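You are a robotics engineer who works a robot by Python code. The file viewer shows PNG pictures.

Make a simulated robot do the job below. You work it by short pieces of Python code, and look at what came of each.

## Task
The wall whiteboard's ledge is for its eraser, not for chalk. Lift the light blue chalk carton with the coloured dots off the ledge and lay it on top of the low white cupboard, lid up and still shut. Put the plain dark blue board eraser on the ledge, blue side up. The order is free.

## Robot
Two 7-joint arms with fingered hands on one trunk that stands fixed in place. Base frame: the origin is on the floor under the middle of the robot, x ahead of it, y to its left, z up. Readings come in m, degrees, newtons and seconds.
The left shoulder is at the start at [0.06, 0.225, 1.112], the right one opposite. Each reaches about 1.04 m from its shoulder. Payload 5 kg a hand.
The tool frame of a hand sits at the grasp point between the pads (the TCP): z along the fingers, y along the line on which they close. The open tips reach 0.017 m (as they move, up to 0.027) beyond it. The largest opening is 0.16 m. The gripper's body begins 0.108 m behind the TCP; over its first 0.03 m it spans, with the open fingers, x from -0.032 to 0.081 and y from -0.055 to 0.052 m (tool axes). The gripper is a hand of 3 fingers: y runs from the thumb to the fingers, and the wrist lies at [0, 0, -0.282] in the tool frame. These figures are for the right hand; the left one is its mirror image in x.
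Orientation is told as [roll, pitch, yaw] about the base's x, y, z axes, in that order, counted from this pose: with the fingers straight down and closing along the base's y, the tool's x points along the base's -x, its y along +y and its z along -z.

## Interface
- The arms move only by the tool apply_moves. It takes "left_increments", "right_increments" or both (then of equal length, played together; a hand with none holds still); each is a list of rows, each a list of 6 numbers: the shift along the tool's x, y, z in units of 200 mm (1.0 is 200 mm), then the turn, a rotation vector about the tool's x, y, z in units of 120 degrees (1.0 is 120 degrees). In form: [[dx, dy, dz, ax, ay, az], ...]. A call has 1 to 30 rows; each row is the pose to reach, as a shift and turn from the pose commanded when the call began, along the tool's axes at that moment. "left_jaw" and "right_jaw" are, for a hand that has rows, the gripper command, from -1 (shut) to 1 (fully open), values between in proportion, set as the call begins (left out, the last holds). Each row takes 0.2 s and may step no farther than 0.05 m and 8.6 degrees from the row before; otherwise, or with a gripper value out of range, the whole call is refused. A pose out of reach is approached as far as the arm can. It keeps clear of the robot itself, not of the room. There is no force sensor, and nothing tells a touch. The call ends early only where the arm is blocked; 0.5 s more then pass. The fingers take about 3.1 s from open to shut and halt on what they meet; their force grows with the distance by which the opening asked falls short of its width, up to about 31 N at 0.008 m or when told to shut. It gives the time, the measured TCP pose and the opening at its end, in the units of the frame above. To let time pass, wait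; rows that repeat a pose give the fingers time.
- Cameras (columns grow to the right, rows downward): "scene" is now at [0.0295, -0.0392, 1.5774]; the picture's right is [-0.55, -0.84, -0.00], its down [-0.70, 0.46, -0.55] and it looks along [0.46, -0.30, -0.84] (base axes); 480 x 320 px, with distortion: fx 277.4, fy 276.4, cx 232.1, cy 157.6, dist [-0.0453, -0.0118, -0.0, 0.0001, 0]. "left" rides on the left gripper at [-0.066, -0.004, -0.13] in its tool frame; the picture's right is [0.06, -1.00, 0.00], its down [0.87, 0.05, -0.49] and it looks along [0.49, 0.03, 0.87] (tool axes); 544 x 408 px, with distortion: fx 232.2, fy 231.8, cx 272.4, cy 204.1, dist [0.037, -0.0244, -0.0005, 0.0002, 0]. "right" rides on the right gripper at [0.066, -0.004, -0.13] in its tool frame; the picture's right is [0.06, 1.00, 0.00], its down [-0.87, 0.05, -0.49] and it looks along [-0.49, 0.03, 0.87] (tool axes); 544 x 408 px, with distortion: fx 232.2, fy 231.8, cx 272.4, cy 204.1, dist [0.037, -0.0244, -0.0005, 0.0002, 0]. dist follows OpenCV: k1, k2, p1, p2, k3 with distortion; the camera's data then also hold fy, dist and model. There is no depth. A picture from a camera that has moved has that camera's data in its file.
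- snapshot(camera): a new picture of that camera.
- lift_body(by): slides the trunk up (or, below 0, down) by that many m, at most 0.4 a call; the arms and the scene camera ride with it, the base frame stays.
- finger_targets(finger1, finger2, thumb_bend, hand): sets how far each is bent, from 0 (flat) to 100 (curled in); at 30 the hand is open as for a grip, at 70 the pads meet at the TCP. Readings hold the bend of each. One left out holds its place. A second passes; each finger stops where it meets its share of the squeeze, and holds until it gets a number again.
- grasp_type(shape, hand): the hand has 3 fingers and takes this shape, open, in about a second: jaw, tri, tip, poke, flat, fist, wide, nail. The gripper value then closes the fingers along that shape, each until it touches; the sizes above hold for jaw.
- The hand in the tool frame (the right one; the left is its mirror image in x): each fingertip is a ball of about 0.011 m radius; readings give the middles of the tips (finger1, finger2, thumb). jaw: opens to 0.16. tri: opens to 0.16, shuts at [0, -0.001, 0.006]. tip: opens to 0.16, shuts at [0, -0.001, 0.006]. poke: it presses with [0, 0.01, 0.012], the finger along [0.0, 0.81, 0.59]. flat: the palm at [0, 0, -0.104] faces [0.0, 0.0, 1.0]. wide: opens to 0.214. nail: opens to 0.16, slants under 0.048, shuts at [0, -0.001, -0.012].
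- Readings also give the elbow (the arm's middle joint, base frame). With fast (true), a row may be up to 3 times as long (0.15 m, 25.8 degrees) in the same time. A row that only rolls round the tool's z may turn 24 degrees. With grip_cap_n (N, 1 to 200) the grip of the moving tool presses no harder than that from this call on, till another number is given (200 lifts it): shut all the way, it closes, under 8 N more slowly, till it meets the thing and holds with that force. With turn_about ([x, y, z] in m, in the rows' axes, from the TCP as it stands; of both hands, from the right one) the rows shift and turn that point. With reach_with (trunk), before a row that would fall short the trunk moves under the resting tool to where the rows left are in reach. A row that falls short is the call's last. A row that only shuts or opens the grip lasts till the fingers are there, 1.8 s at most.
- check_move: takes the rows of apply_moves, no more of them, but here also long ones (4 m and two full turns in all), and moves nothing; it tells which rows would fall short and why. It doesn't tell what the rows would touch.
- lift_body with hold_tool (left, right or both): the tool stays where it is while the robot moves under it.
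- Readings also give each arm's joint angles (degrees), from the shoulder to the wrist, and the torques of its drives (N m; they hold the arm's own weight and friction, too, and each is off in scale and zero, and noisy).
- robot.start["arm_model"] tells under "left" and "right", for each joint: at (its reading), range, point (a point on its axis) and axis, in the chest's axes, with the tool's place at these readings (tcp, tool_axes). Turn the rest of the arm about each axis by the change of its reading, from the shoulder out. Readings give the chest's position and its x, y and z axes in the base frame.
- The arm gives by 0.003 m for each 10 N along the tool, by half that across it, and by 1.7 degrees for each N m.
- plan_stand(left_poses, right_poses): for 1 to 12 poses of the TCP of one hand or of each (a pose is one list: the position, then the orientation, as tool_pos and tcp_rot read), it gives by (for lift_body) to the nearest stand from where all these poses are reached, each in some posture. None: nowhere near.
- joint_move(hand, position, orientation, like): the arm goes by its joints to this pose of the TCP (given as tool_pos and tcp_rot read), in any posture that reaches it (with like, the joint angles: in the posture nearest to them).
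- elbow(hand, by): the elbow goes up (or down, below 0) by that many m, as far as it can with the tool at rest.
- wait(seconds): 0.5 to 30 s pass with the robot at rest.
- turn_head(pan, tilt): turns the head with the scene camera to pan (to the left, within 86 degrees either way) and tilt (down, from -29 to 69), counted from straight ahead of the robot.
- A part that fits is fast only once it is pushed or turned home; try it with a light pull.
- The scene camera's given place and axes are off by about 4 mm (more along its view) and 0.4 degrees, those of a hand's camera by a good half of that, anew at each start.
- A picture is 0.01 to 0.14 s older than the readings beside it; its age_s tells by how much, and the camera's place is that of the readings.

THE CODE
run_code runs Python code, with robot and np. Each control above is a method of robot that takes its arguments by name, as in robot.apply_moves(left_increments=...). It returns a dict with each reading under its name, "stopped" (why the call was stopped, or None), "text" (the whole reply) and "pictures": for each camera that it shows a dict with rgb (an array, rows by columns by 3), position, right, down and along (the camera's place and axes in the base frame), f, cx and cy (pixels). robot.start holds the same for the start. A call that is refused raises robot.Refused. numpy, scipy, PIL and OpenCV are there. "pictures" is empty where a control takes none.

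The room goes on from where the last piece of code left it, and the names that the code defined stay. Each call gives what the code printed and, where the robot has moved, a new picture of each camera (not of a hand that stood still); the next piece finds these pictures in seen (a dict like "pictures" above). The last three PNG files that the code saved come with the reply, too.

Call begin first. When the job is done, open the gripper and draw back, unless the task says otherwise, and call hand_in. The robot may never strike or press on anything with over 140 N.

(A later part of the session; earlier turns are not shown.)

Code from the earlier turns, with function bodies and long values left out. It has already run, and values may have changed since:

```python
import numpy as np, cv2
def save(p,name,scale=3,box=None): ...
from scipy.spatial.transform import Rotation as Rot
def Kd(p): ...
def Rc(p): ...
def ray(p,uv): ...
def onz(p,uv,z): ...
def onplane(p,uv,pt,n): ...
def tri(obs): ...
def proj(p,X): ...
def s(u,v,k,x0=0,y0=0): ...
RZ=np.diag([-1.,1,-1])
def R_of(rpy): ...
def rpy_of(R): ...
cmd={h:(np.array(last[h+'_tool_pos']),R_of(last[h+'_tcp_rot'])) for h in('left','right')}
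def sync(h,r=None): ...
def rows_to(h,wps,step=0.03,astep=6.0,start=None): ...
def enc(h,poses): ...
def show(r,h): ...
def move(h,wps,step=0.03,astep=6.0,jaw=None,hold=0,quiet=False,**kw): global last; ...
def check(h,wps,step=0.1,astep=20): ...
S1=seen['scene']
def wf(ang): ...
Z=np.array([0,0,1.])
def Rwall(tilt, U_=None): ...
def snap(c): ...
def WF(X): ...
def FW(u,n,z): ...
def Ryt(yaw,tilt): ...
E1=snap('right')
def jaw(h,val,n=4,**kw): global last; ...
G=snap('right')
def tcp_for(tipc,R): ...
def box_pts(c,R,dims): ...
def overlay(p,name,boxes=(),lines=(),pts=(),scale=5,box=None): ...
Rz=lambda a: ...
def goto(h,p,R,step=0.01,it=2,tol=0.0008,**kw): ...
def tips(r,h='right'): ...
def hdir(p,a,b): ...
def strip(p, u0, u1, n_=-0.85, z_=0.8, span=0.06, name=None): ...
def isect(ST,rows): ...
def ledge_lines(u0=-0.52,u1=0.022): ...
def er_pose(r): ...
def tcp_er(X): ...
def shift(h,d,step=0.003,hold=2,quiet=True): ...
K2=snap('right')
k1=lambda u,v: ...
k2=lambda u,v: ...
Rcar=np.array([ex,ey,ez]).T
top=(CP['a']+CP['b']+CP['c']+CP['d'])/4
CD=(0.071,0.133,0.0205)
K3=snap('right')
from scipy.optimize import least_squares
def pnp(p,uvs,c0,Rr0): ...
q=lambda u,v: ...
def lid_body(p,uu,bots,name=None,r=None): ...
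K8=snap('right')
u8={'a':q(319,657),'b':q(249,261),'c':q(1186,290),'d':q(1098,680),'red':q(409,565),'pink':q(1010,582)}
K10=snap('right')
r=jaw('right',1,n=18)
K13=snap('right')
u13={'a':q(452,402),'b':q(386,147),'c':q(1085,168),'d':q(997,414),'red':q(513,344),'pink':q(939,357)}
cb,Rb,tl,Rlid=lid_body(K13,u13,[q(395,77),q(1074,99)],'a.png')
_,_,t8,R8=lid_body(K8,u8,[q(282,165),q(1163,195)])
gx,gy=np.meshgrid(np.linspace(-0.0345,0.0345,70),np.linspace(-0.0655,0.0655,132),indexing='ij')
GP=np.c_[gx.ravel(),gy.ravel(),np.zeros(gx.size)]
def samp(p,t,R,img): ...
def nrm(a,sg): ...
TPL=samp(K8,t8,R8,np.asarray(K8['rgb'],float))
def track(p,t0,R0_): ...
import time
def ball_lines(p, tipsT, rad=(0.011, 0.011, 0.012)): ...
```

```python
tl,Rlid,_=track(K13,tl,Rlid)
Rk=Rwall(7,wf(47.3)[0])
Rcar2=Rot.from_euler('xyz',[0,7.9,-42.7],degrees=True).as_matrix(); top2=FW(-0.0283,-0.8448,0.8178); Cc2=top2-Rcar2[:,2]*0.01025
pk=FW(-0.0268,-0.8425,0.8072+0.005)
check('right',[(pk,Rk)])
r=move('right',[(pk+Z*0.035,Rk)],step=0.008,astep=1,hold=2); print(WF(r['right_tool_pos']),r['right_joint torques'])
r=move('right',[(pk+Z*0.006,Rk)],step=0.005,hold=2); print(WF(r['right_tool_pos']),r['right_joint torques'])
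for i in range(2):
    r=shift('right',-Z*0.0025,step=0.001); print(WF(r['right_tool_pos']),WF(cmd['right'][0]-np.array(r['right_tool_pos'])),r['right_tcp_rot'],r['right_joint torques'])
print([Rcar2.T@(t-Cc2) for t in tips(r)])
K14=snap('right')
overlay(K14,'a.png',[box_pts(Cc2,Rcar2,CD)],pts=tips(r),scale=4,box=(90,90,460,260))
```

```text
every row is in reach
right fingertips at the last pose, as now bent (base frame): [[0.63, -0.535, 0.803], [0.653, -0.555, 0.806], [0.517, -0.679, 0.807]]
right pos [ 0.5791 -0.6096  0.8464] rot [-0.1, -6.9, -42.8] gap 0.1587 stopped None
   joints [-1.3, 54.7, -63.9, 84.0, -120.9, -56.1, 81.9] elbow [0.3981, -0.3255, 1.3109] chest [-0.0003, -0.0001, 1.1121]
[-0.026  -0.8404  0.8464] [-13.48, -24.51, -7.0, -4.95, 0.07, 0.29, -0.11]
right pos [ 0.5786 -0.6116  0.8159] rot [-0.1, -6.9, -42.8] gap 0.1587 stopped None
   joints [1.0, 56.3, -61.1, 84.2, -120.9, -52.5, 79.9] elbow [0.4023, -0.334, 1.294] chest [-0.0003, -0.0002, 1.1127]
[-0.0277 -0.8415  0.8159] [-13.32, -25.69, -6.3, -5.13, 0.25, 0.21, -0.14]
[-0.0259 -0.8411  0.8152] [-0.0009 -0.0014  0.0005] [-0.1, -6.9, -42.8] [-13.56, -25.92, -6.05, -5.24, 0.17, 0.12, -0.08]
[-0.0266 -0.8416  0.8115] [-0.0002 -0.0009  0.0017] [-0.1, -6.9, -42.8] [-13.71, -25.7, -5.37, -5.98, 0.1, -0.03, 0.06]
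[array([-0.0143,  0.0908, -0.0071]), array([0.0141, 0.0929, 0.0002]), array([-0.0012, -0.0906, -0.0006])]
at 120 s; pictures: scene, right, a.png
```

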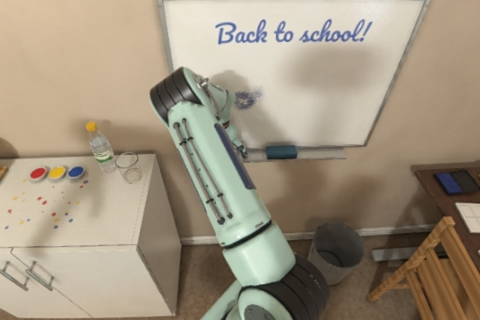

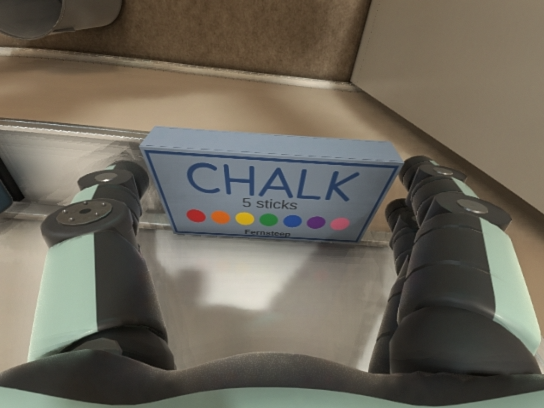

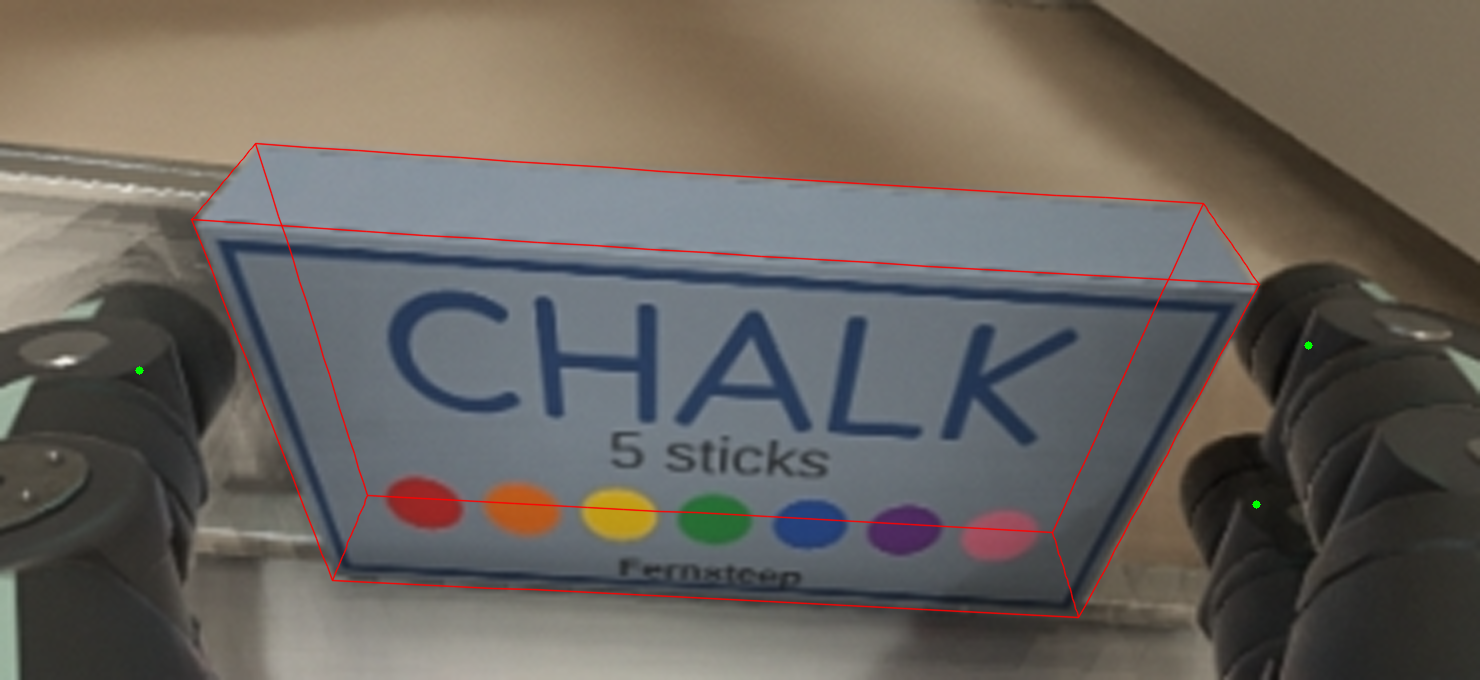

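```python
def inhand(p,r,t0,R0_):
    t1,R1_,e=track(p,t0,R0_)
    Rt=R_of(r['right_tcp_rot']);pt=np.array(r['right_tool_pos'])
    print('lid',WF(t1),Rot.from_matrix(R1_).as_euler('xyz',degrees=True).round(2),'| in tool',Rt.T@(t1-pt),Rot.from_matrix(RZ@Rt.T@R1_).as_euler('xyz',degrees=True).round(2),'e',round(e,2))
    return t1,R1_
r=jaw('right',-1,n=14,grip_cap_n=6)
print(WF(r['right_tool_pos']),r['right_tcp_rot'],[Rcar2.T@(t-Cc2) for t in tips(r)])
K15=snap('right'); r15=r
r=shift('right',FW(0,0.002,0.008),step=0.002); print(WF(r['right_tool_pos']),r['right_finger_gap'],r['right_fingertips'])
K16=snap('right'); r16=r
t1,R1_=inhand(K15,r15,top2,Rcar2)
overlay(K15,'a.png',[box_pts(t1-R1_[:,2]*0.01025,R1_,CD)],scale=4,box=(90,90,460,280))
t1,R1_=inhand(K16,r16,t1+FW(0,0.002,0.008),R1_)
overlay(K16,'b.png',[box_pts(t1-R1_[:,2]*0.01025,R1_,CD)],scale=4,box=(90,90,460,280))
```

```text
jaw -1 gap 0.131 bend [38.0, 38.0, 37.0] tips [[0.015, 0.0752, 0.0074], [-0.0156, 0.0746, 0.0073], [0.0005, -0.0782, 0.0049]] None
[-0.0268 -0.8416  0.8116] [-0.1, -6.9, -42.8] [array([-0.0147,  0.0769, -0.0074]), array([0.0149, 0.0762, 0.0005]), array([-0.0017, -0.0765, -0.0011])]
[-0.0286 -0.8391  0.8207] 0.131 [[0.015, 0.0752, 0.0074], [-0.0156, 0.0746, 0.0073], [0.0005, -0.0782, 0.0049]]
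lid [-0.0282 -0.8455  0.817 ] [  0.4    8.18 -42.65] | in tool [-0.0045 -0.0016 -0.0049] [ 0.52 15.08  0.18] e 0.21
lid [-0.03   -0.8429  0.8248] [  0.37   8.2  -42.77] | in tool [-0.0042 -0.0015 -0.0037] [ 0.48 15.1   0.06] e 0.2
at 125 s; pictures: scene, right, a.png, b.png
```

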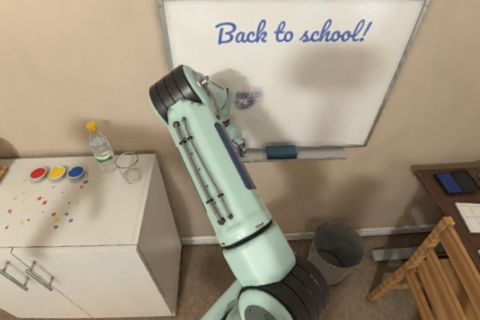

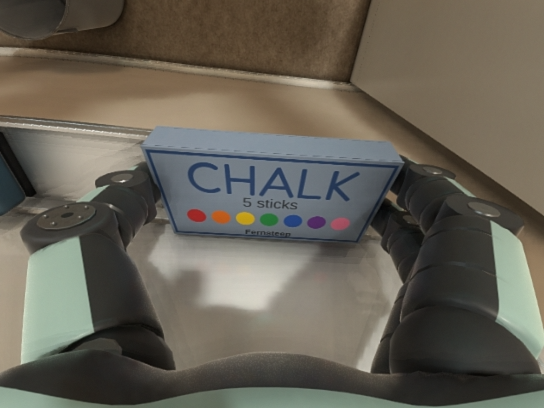

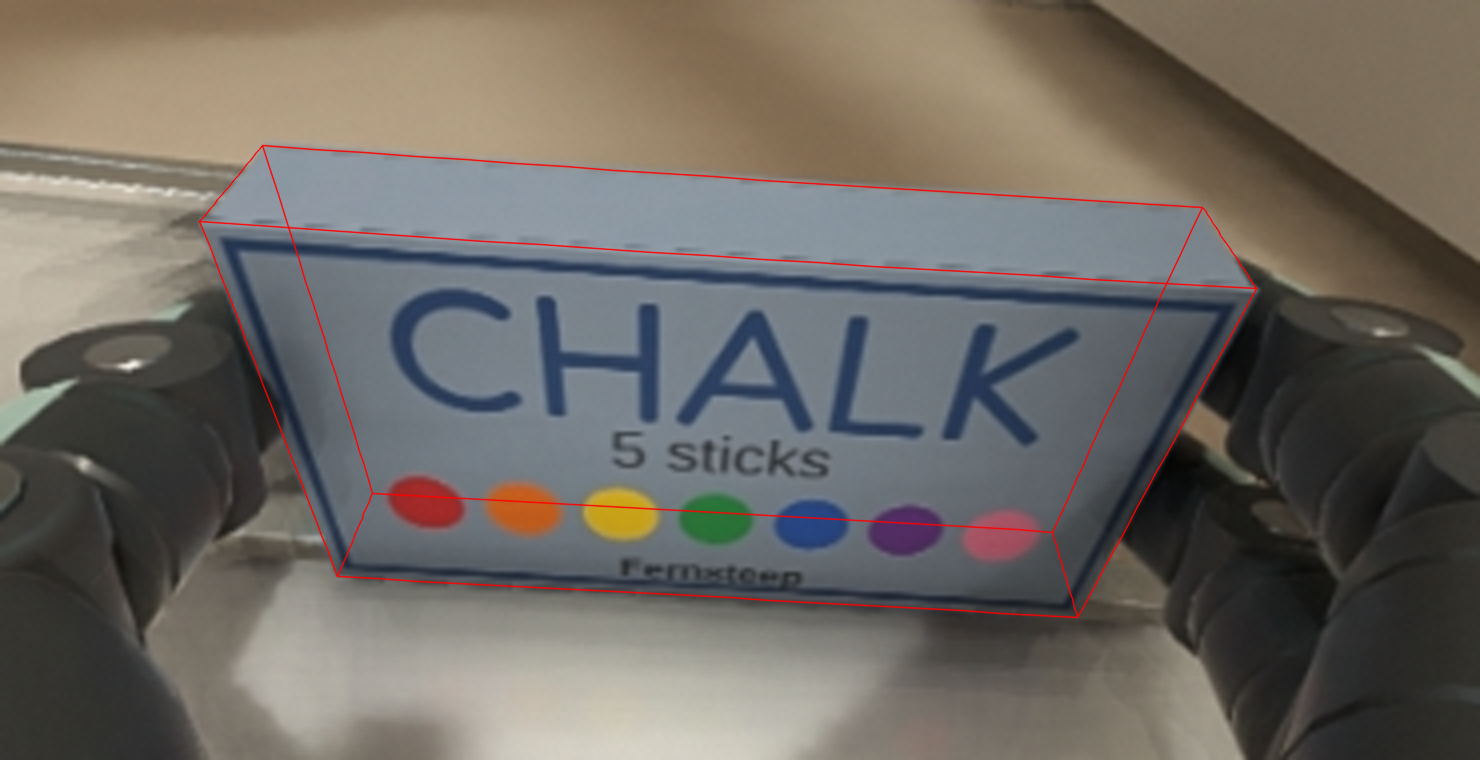

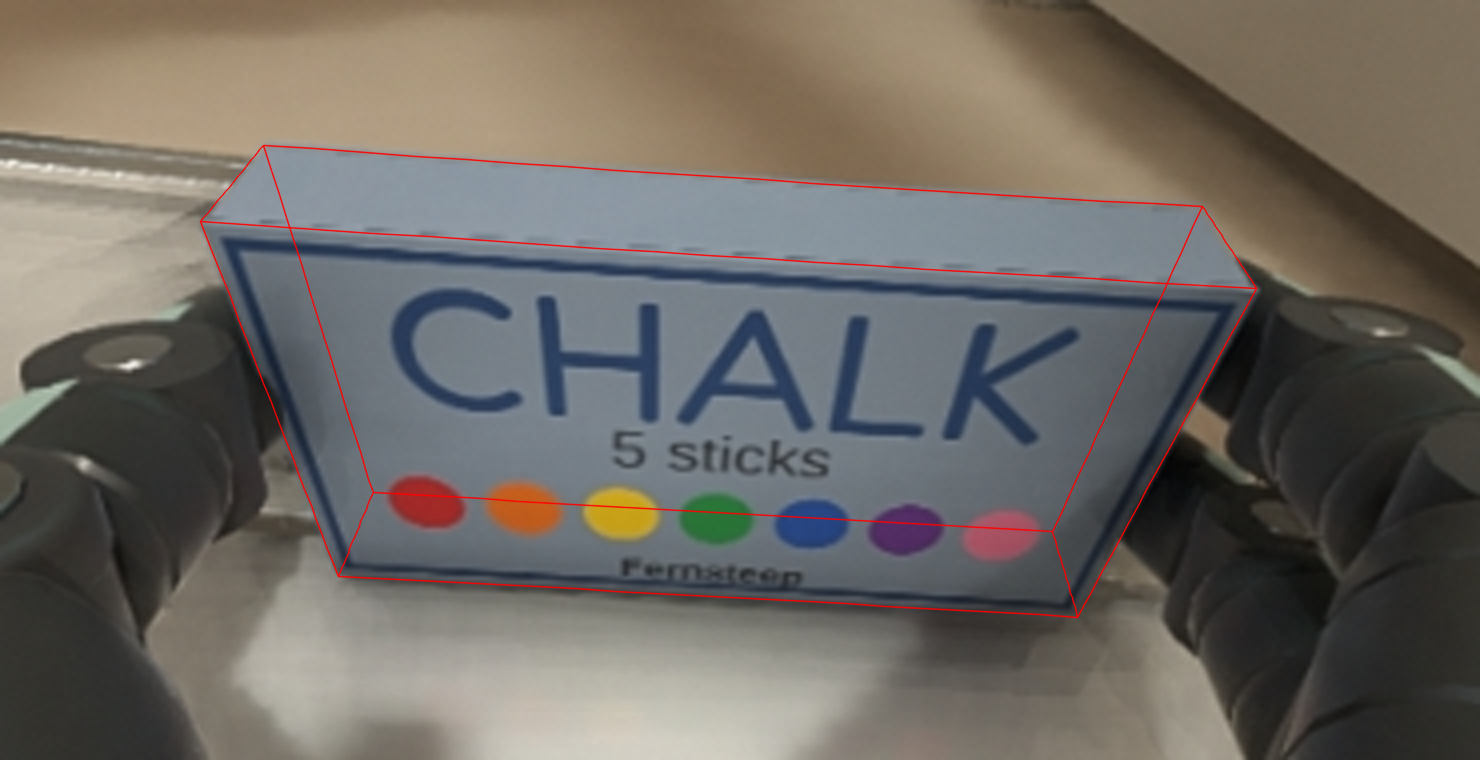

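```python
r=shift('right',FW(0,0.002,0.010),step=0.002)
r=robot.wait(seconds=5); last=r; print(r['right_finger_gap'],r['right_fingertips'])
K17=snap('right')
t1,R1_=inhand(K17,r,t1+FW(0,0.002,0.010),R1_)
overlay(K17,'b.png',[box_pts(t1-R1_[:,2]*0.01025,R1_,CD)],scale=4,box=(90,90,460,280))
Rt=R_of(r['right_tcp_rot']);pt=np.array(r['right_tool_pos'])
CT=(Rt.T@(t1-pt),Rt.T@R1_)
# place: centre of the free part of the cupboard top
for nm,X in [('glass',[0.759,-0.314,0.8]),('bottle',[0.8665,-0.2774,0.8]),('bluepot',[0.9246,-0.1725,0.8]),('front right',onz(E1,s(921,17,2.5),0.801)),('door line',onz(E1,s(903,85,2.5),0.801)),('back right',onz(E1,s(408,510,2.5),0.801))]: print(nm,WF(X))
```

```text
0.131 [[0.015, 0.0752, 0.0074], [-0.0156, 0.0746, 0.0073], [0.0005, -0.0782, 0.0049]]
lid [-0.03   -0.8405  0.8352] [  0.42   8.25 -42.69] | in tool [-0.0039 -0.0015 -0.0048] [ 0.54 15.15  0.14] e 0.2
glass [ 0.3107 -0.7604  0.8   ]
bottle [ 0.4123 -0.811   0.8   ]
bluepot [ 0.5277 -0.7785  0.8   ]
front right [ 0.2469 -0.4638  0.801 ]
door line [ 0.2637 -0.4827  0.801 ]
back right [ 0.2453 -0.8776  0.801 ]
at 132 s; pictures: scene, right, b.png
```

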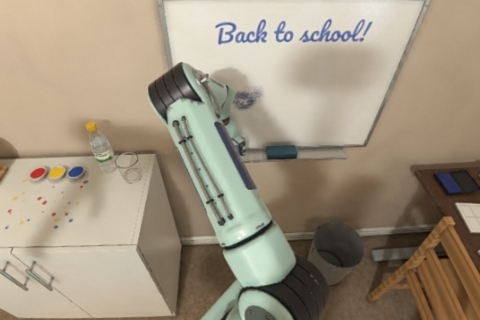

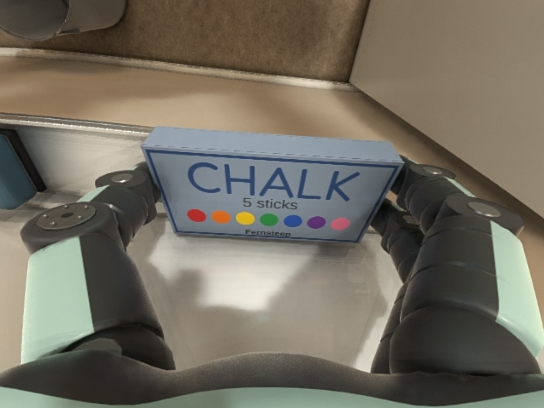

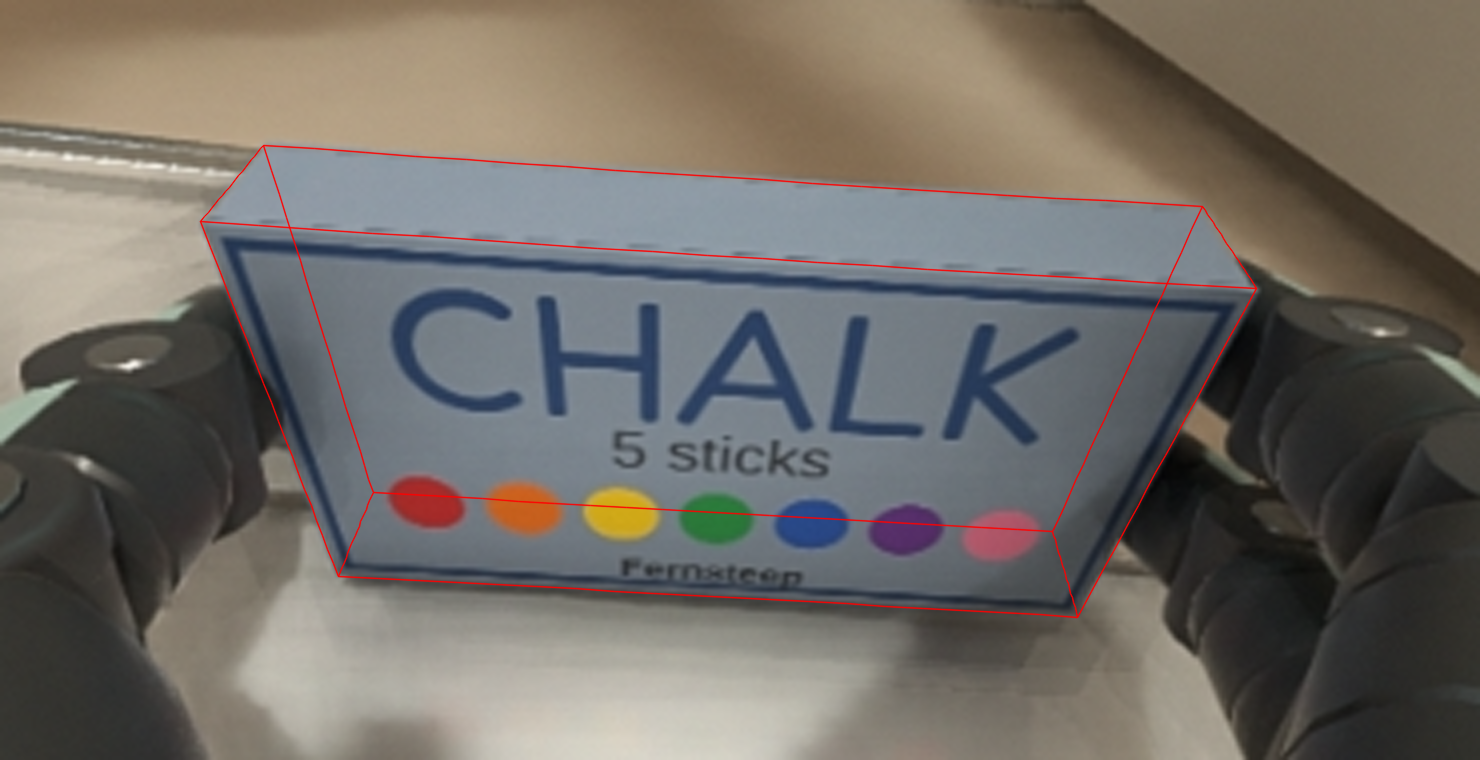

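```python
Rq=Ryt(0,7)
w=[(FW(-0.02,-0.81,0.89),Rk),(FW(0.06,-0.68,0.93),Ryt(-33,8)),([0.60,-0.22,0.93],Ryt(-10,7)),([0.69,-0.125,0.91],Rq),([0.72,-0.115,0.86],Rq)]
check('right',w)
r=move('right',w[:1],step=0.008)
r=move('right',w[1:],step=0.014,astep=2.5,hold=2)
print(r['right_finger_gap'],r['right_fingertips'])
K18=snap('right')
def pred(r):
    Rt=R_of(r['right_tcp_rot']);pt=np.array(r['right_tool_pos']); return pt+Rt@CT[0],Rt@CT[1]
t1,R1_=inhand(K18,r,*pred(r))
overlay(K18,'b.png',[box_pts(t1-R1_[:,2]*0.01025,R1_,CD)],scale=2.5)
print(box_pts(t1-R1_[:,2]*0.01025,R1_,CD)[::2],tips(r))
```

```text
every row is in reach
right fingertips at the last pose, as now bent (base frame): [[0.706, -0.039, 0.85], [0.736, -0.039, 0.854], [0.721, -0.192, 0.854]]
right pos [ 0.5614 -0.5835  0.8888] rot [-0.2, -6.9, -42.9] gap 0.131 stopped None
   joints [-8.7, 49.5, -67.6, 91.1, -124.0, -55.7, 82.8] elbow [0.3777, -0.2992, 1.3531] chest [-0.0002, -0.0004, 1.1127]
right pos [ 0.7205 -0.1156  0.8595] rot [0.0, -7.1, -0.4] gap 0.1309 stopped None
   joints [-39.0, 68.2, -54.6, 78.1, -126.4, -58.4, 91.6] elbow [0.3748, -0.063, 1.3098] chest [-0.0002, -0.0001, 1.1124]
0.1309 [[0.015, 0.0752, 0.0074], [-0.0156, 0.0746, 0.0073], [0.0005, -0.0782, 0.0049]]
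lid [ 0.4255 -0.597   0.866 ] [ 0.37  8.39 -0.27] | in tool [-0.0039 -0.0018 -0.0061] [ 0.39 15.49  0.14] e 0.23
[[ 0.6851 -0.1836  0.8505]
 [ 0.6859 -0.0506  0.8514]
 [ 0.7554 -0.184   0.8401]
 [ 0.7561 -0.051   0.841 ]] [[ 0.7071 -0.0403  0.8503]
 [ 0.7374 -0.0411  0.8542]
 [ 0.7201 -0.1938  0.8546]]
at 145 s; pictures: scene, right, b.png
```

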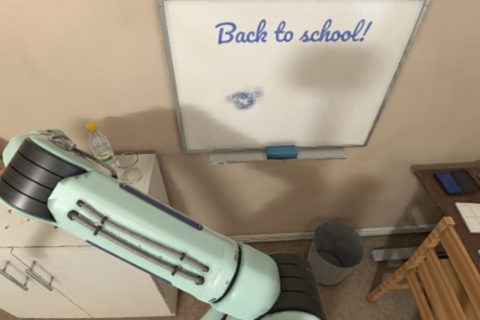

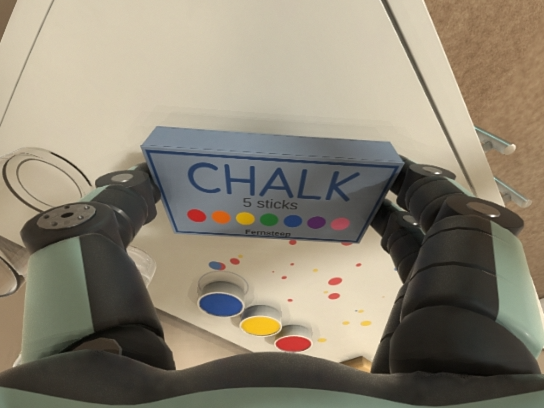

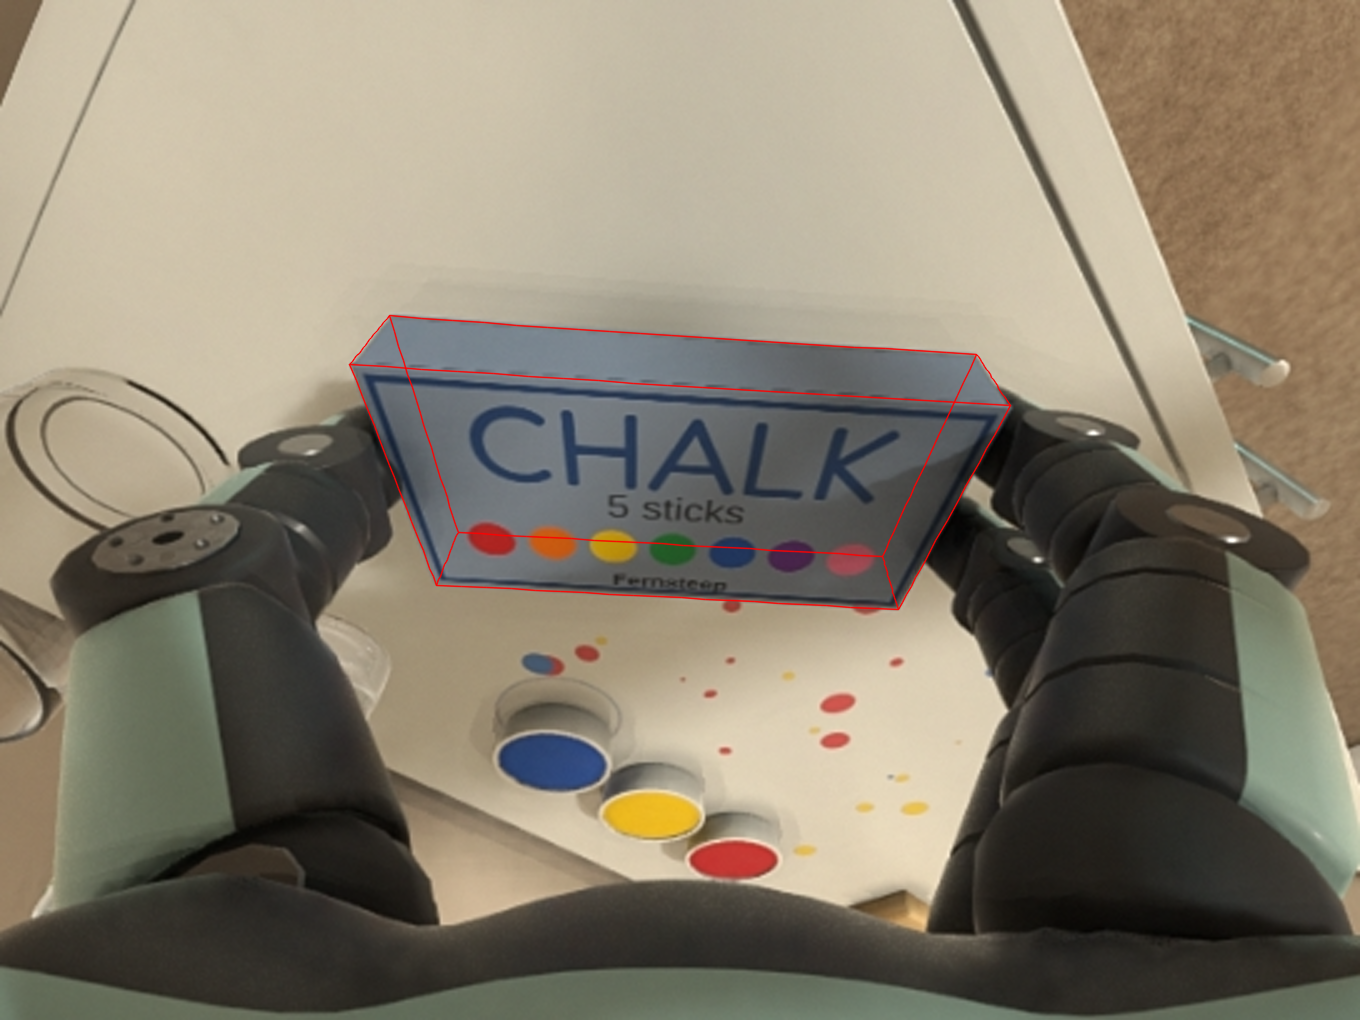

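```python
Rq=R_of([0.5,-2,0])
r=move('right',[([0.72,-0.112,0.835],Rq)],step=0.005,astep=1,hold=2)
def low(r):
    t_,R_=pred(r); return box_pts(t_-R_[:,2]*0.01025,R_,CD)[::2,2], tips(r)[:,2]-np.array([0.011,0.011,0.012])
print(low(r))
dz=low(r)[0].min()-0.8025
r=shift('right',-Z*dz,step=0.002); print(low(r),cmd['right'][0]-np.array(r['right_tool_pos']),r['right_joint torques'])
K19=snap('right')
t1,R1_=inhand(K19,r,*pred(r))
overlay(K19,'b.png',[box_pts(t1-R1_[:,2]*0.01025,R1_,CD)],scale=4,box=(90,90,460,280))
```

```text
right pos [ 0.72   -0.1109  0.8332] rot [0.5, -2.2, 0.0] gap 0.1309 stopped None
   joints [-35.3, 71.7, -52.8, 71.6, -125.7, -65.2, 95.9] elbow [0.3944, -0.0738, 1.2777] chest [-0.0002, -0.0002, 1.1124]
(array([0.825 , 0.8273, 0.8091, 0.8114]), array([0.8149, 0.8162, 0.8156]))
(array([0.8195, 0.8219, 0.8037, 0.8061]), array([0.8095, 0.8108, 0.8102])) [-0.0007 -0.0019  0.0006] [-15.29, -29.63, -5.31, -5.37, 0.11, -0.05, -0.11]
lid [ 0.4294 -0.5938  0.8326] [ 0.94 13.19  0.22] | in tool [-0.0036 -0.0023 -0.0047] [ 0.43 15.49  0.08] e 0.26
at 148 s; pictures: scene, right, b.png
```

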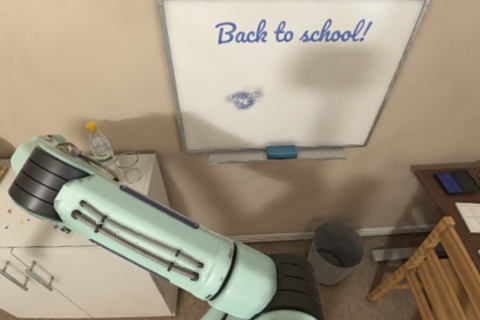

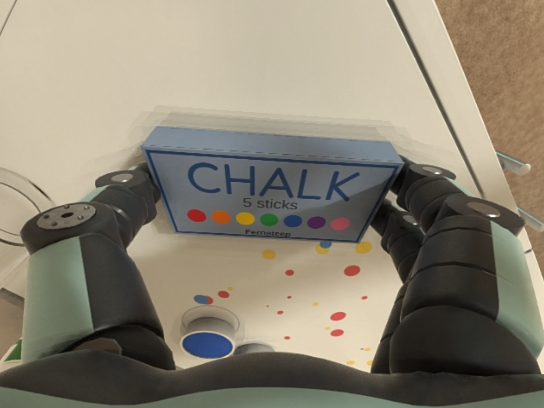

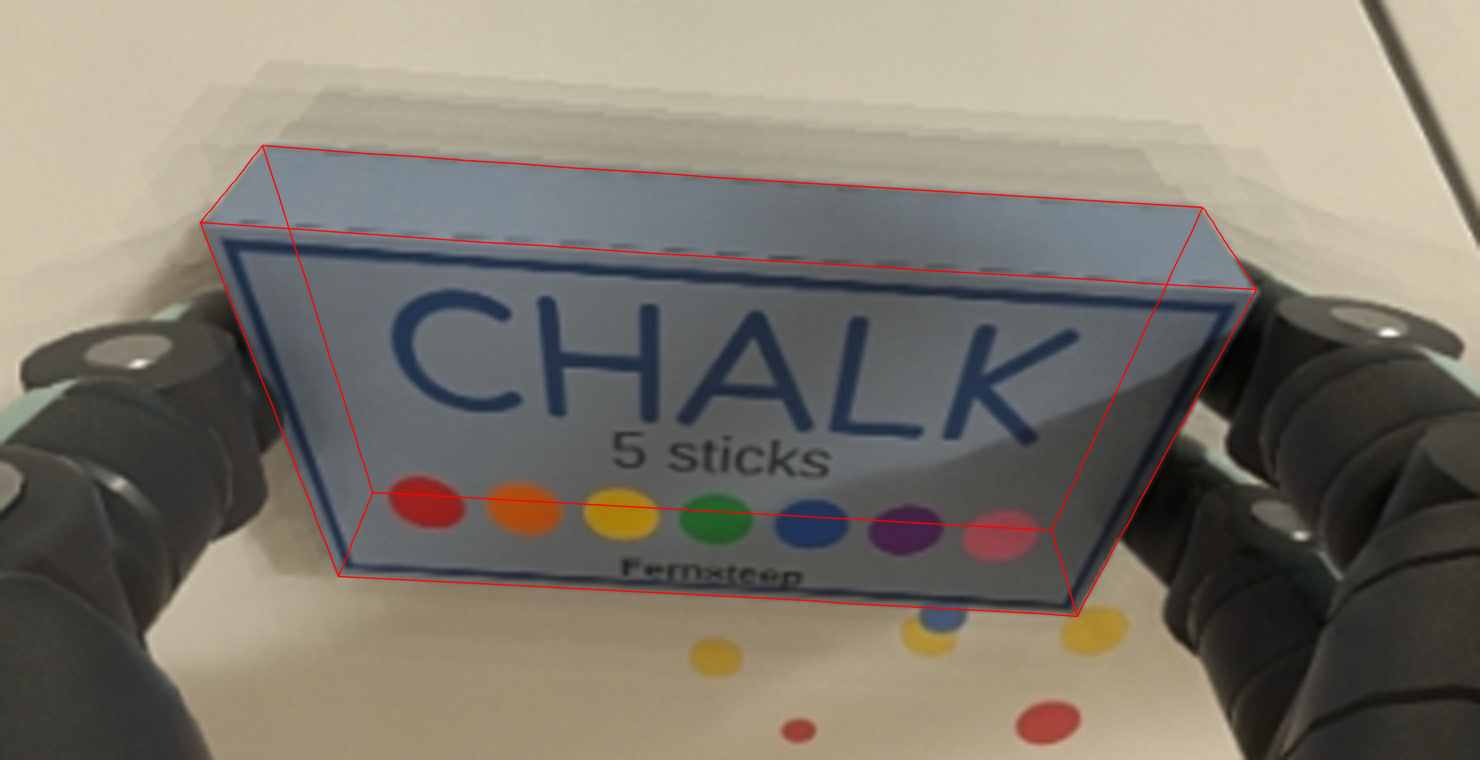

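```python
for i in range(3):
    r=shift('right',-Z*0.0022,step=0.001); print(low(r),cmd['right'][0]-np.array(r['right_tool_pos']),r['right_joint torques'],r['right_finger_gap'])
K20=snap('right')
t1,R1_=inhand(K20,r,*pred(r))
print(box_pts(t1-R1_[:,2]*0.01025,R1_,CD)[::2,2])
overlay(K20,'b.png',[box_pts(t1-R1_[:,2]*0.01025,R1_,CD)],scale=4,box=(90,90,460,280))
```

```text
(array([0.8158, 0.8182, 0.8   , 0.8024]), array([0.8058, 0.8071, 0.8065])) [-0.0003 -0.0004  0.0021] [-15.02, -29.02, -5.92, -6.26, 0.17, -0.03, 0.0] 0.1309
(array([0.8134, 0.8158, 0.7976, 0.8   ]), array([0.8034, 0.8047, 0.8041])) [-0.0012 -0.0009  0.0023] [-14.35, -29.53, -5.11, -6.94, 0.16, -0.02, 0.06] 0.1309
(array([0.813 , 0.8152, 0.7972, 0.7994]), array([0.8027, 0.8041, 0.8037])) [ 0.     -0.0014  0.0006] [-14.85, -28.31, -4.72, -5.83, -0.02, -0.06, -0.01] 0.1309
lid [ 0.4276 -0.5931  0.8269] [ 0.61 11.77  0.33] | in tool [-0.0026 -0.0026 -0.0057] [ 0.21 14.07  0.14] e 0.26
[0.8134 0.8148 0.7989 0.8003]
at 151 s; pictures: scene, right, b.png
```

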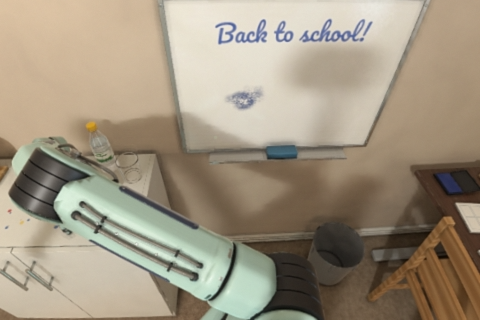

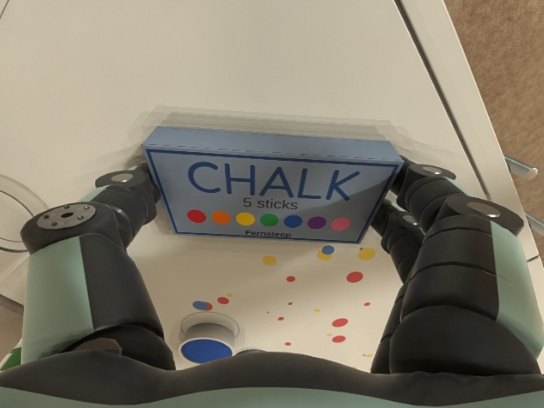

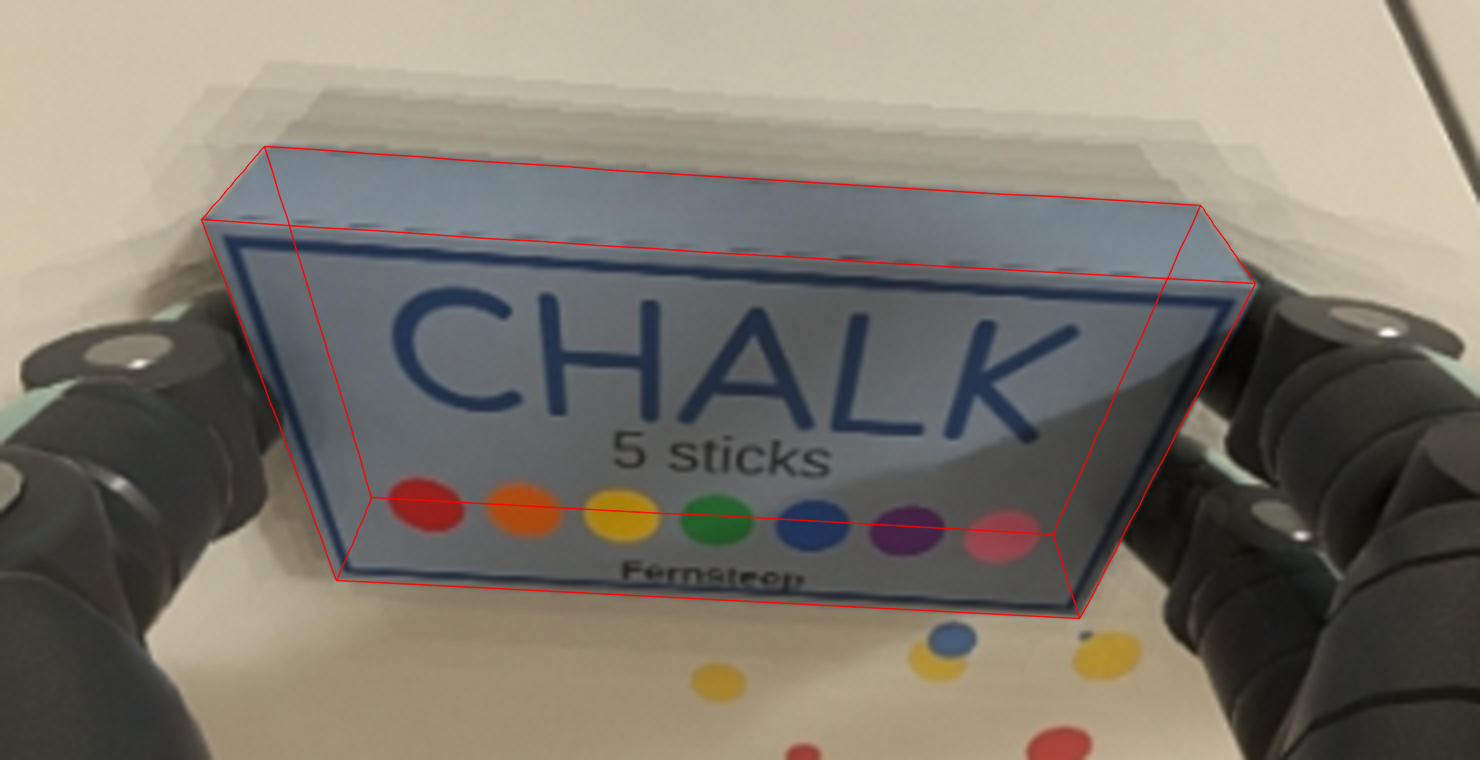

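```python
r=shift('right',-Z*0.0025,step=0.001); print(low(r),cmd['right'][0]-np.array(r['right_tool_pos']),r['right_joint torques'],r['right_finger_gap'])
K21=snap('right'); r21=r
r=jaw('right',1,n=10)
K22=snap('right')
t1,R1_=inhand(K21,r21,t1,R1_)
t1,R1_=inhand(K22,r,t1-Z*0.004,Rz(0.3))
overlay(K22,'b.png',[box_pts(t1-R1_[:,2]*0.01025,R1_,CD)],scale=4,box=(90,90,460,280))
```

```text
(array([0.8116, 0.8139, 0.7957, 0.798 ]), array([0.8015, 0.8028, 0.8022])) [-0.0008 -0.001  -0.0005] [-14.02, -27.59, -4.9, -6.39, 0.17, 0.32, -0.09] 0.1306
jaw 1 gap 0.1604 bend [30.0, 30.0, 30.0] tips [[0.0148, 0.0909, 0.0061], [-0.0148, 0.0915, 0.0057], [-0.0003, -0.0921, 0.0046]] None
lid [ 0.4284 -0.5924  0.8251] [ 0.35  9.37 -0.07] | in tool [-0.0018 -0.0011 -0.0052] [-0.16 11.57 -0.07] e 0.26
lid [ 0.4269 -0.5918  0.8184] [ 0.3  -0.38  0.2 ] | in tool [ 0.0007 -0.0028 -0.0003] [-0.4   1.73  0.18] e 0.24
at 156 s; pictures: scene, right, b.png
```

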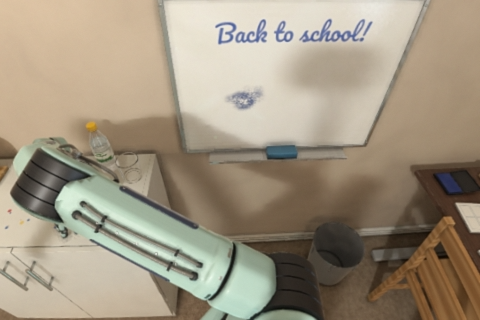

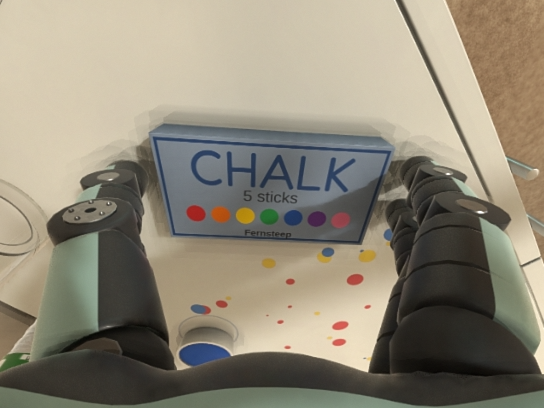

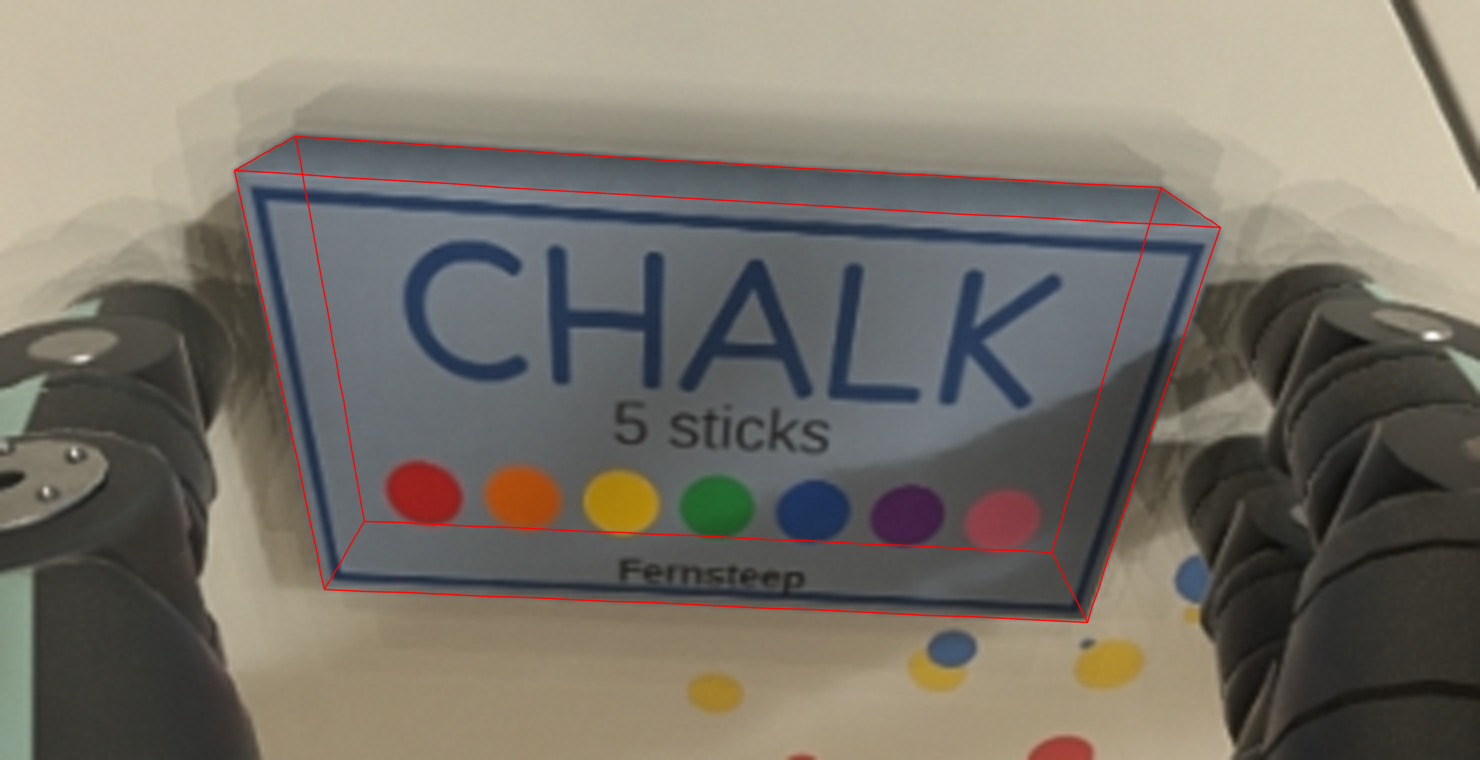

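```python
r=move('right',[(cmd['right'][0]+Z*0.06,Rq)],step=0.008)
w=[([0.68,-0.13,0.94],Ryt(0,10)),([0.62,-0.235,0.91],Ryt(45,30))]
check('right',w)
r=move('right',w,step=0.02,astep=4,hold=2)
K23=snap('right'); save(K23,'a.png',2.5)
uv=proj(K23,t1)[0]; x,y=int(uv[0]),int(uv[1]); save(K23,'b.png',8,(x-85,y-55,x+85,y+55))
t2,R2_=inhand(K23,r,t1,R1_)
```

```text
right pos [ 0.7189 -0.1115  0.8763] rot [0.7, -2.1, 0.0] gap 0.1604 stopped None
   joints [-36.8, 68.6, -54.2, 71.1, -125.7, -69.8, 98.2] elbow [0.3861, -0.0765, 1.3012] chest [-0.0002, -0.0001, 1.1124]
every row is in reach
right fingertips at the last pose, as now bent (base frame): [[0.549, -0.177, 0.896], [0.567, -0.159, 0.911], [0.687, -0.298, 0.905]]
right pos [ 0.619  -0.2331  0.9087] rot [-0.2, -30.0, 45.2] gap 0.1604 stopped None
   joints [-9.2, 30.6, -25.1, 114.7, -123.9, -27.9, -5.5] elbow [0.2943, -0.3181, 1.4257] chest [-0.0002, -0.0001, 1.112]
lid [ 0.4259 -0.5914  0.8196] [-0.39  0.02 -0.15] | in tool [-0.0907  0.0133  0.1552] [-22.58  20.74 -49.41] e 0.45
at 162 s; pictures: scene, right, a.png, b.png
```

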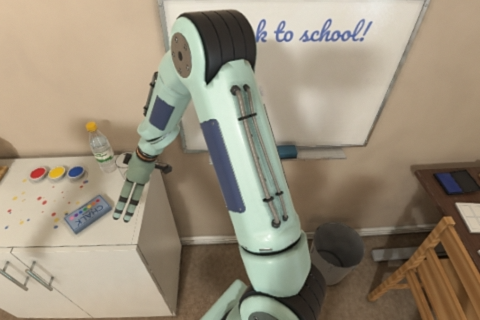

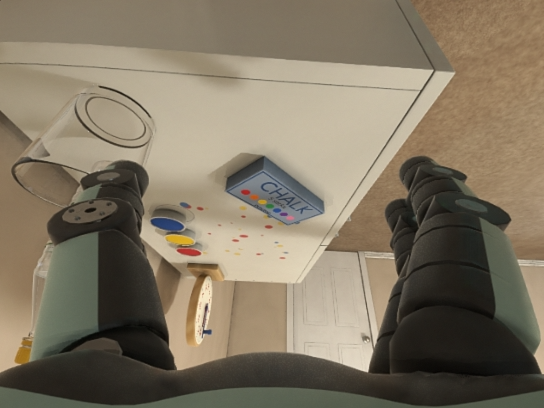

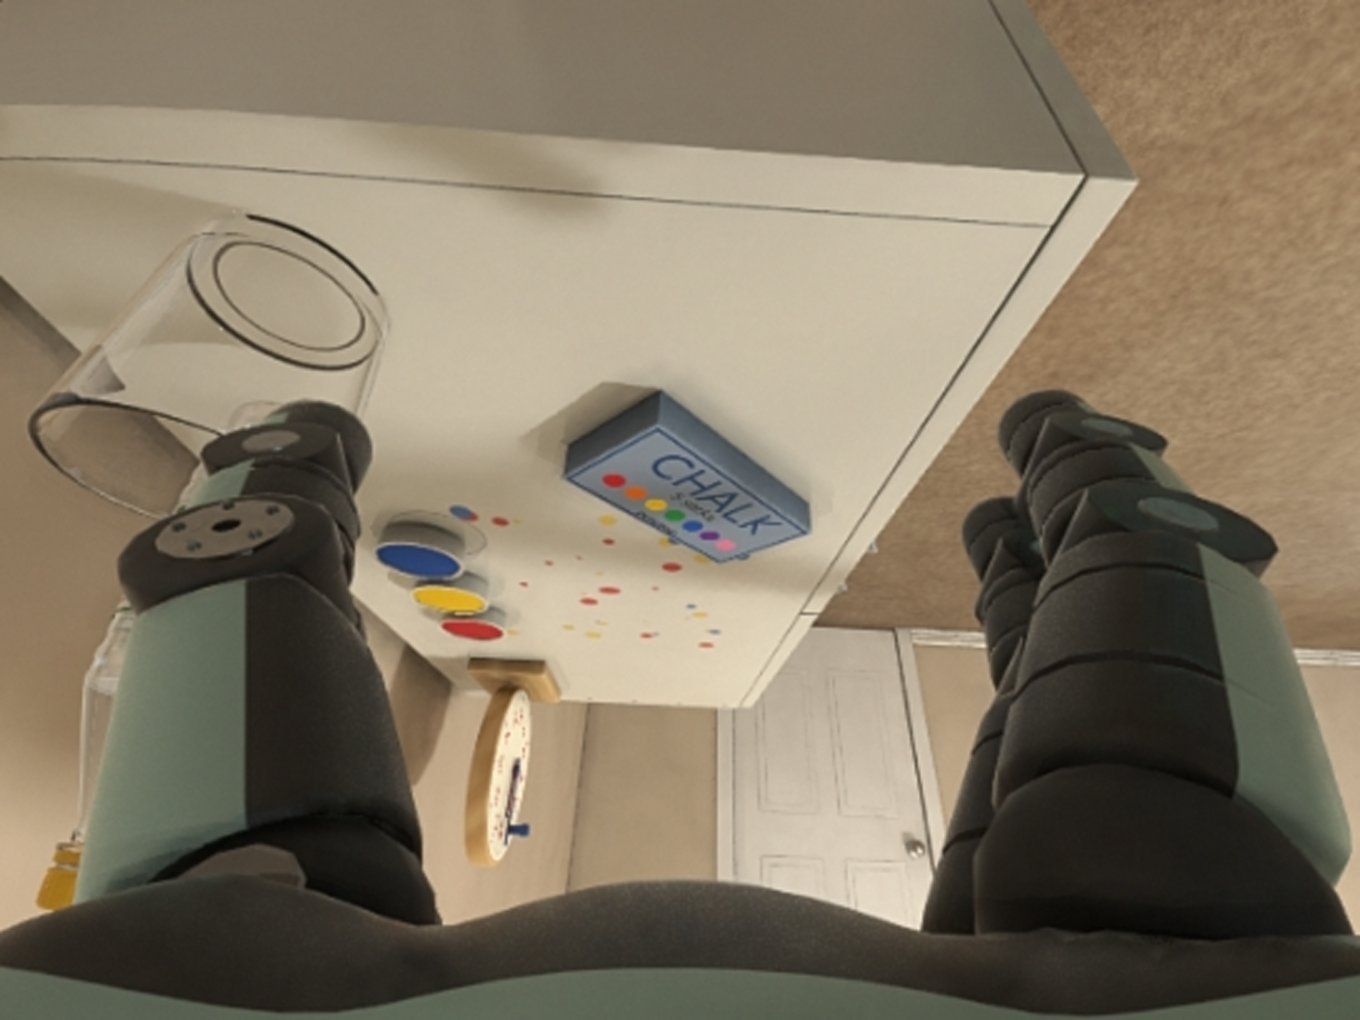

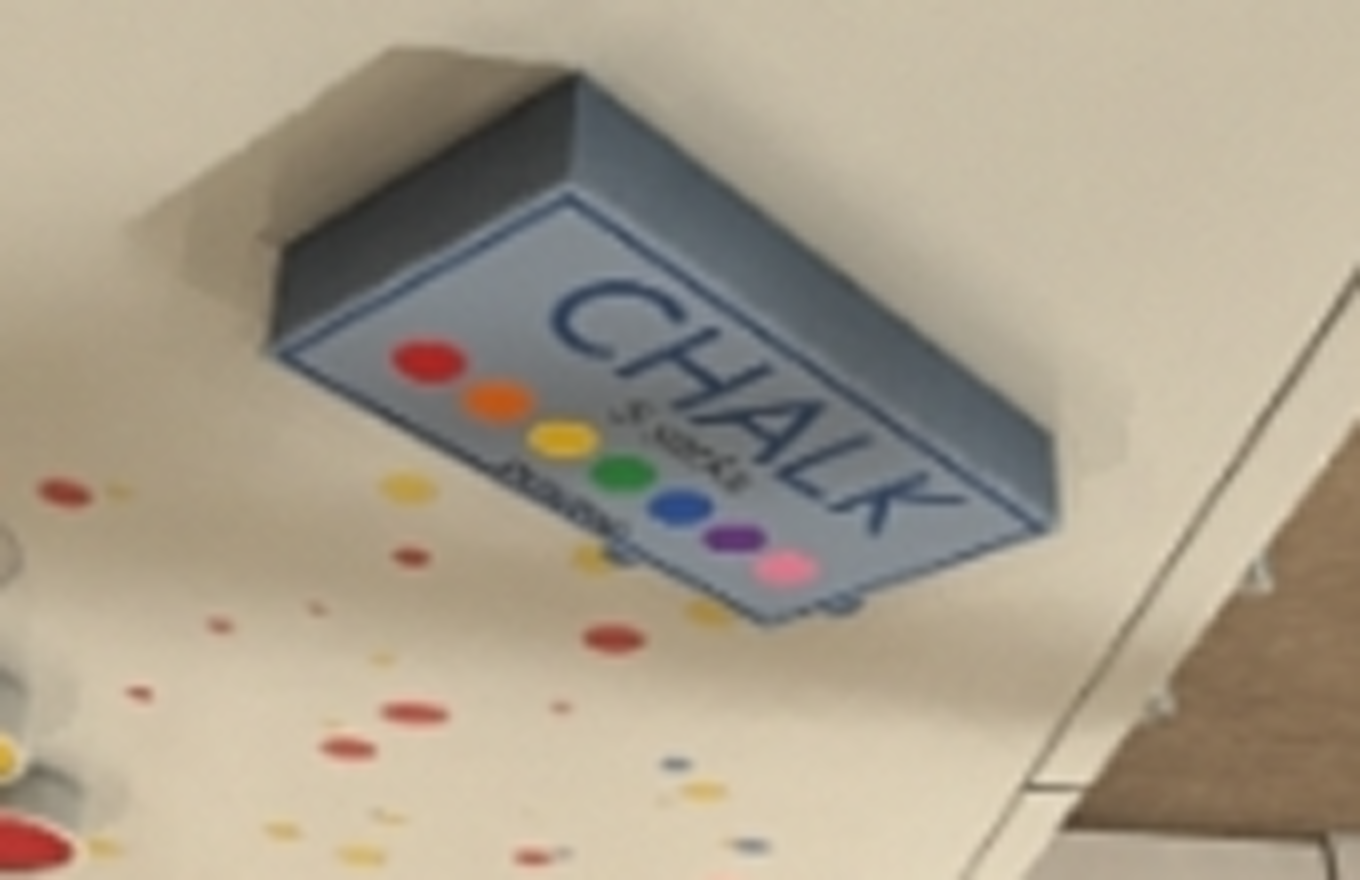

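```python
w=[([0.54,-0.24,1.00],Ryt(25,18)),([0.42,-0.45,1.05],Ryt(-25,8)),(FW(-0.20,-0.62,1.03),Rwall(5))]
check('right',w)
r=move('right',w,step=0.025,astep=5,hold=2)
Z1=snap('right'); save(Z1,'a.png',2.5)
r=robot.turn_head(pan=-15,tilt=48); last=r
Z2=snap('scene')
save(np.hstack([np.asarray(S1['rgb'])[40:220,100:300],np.asarray(Z2['rgb'])[40:220,100:300]]),'b.png',4)
print('glass bottom now',onz(K23,s(290,297,2.5),0.802))
```

```text
every row is in reach
right fingertips at the last pose, as now bent (base frame): [[0.354, -0.502, 1.022], [0.374, -0.524, 1.025], [0.235, -0.643, 1.025]]
right pos [ 0.2996 -0.5748  1.0305] rot [0.1, -5.0, -44.9] gap 0.1604 stopped None
   joints [-46.6, 26.1, -115.2, 119.7, -141.4, -58.2, 72.1] elbow [0.1946, -0.2616, 1.4854] chest [-0.0002, -0.0002, 1.1125]
glass bottom now [ 0.7595 -0.3132  0.802 ]
at 169 s; pictures: scene, right, a.png, b.png
```

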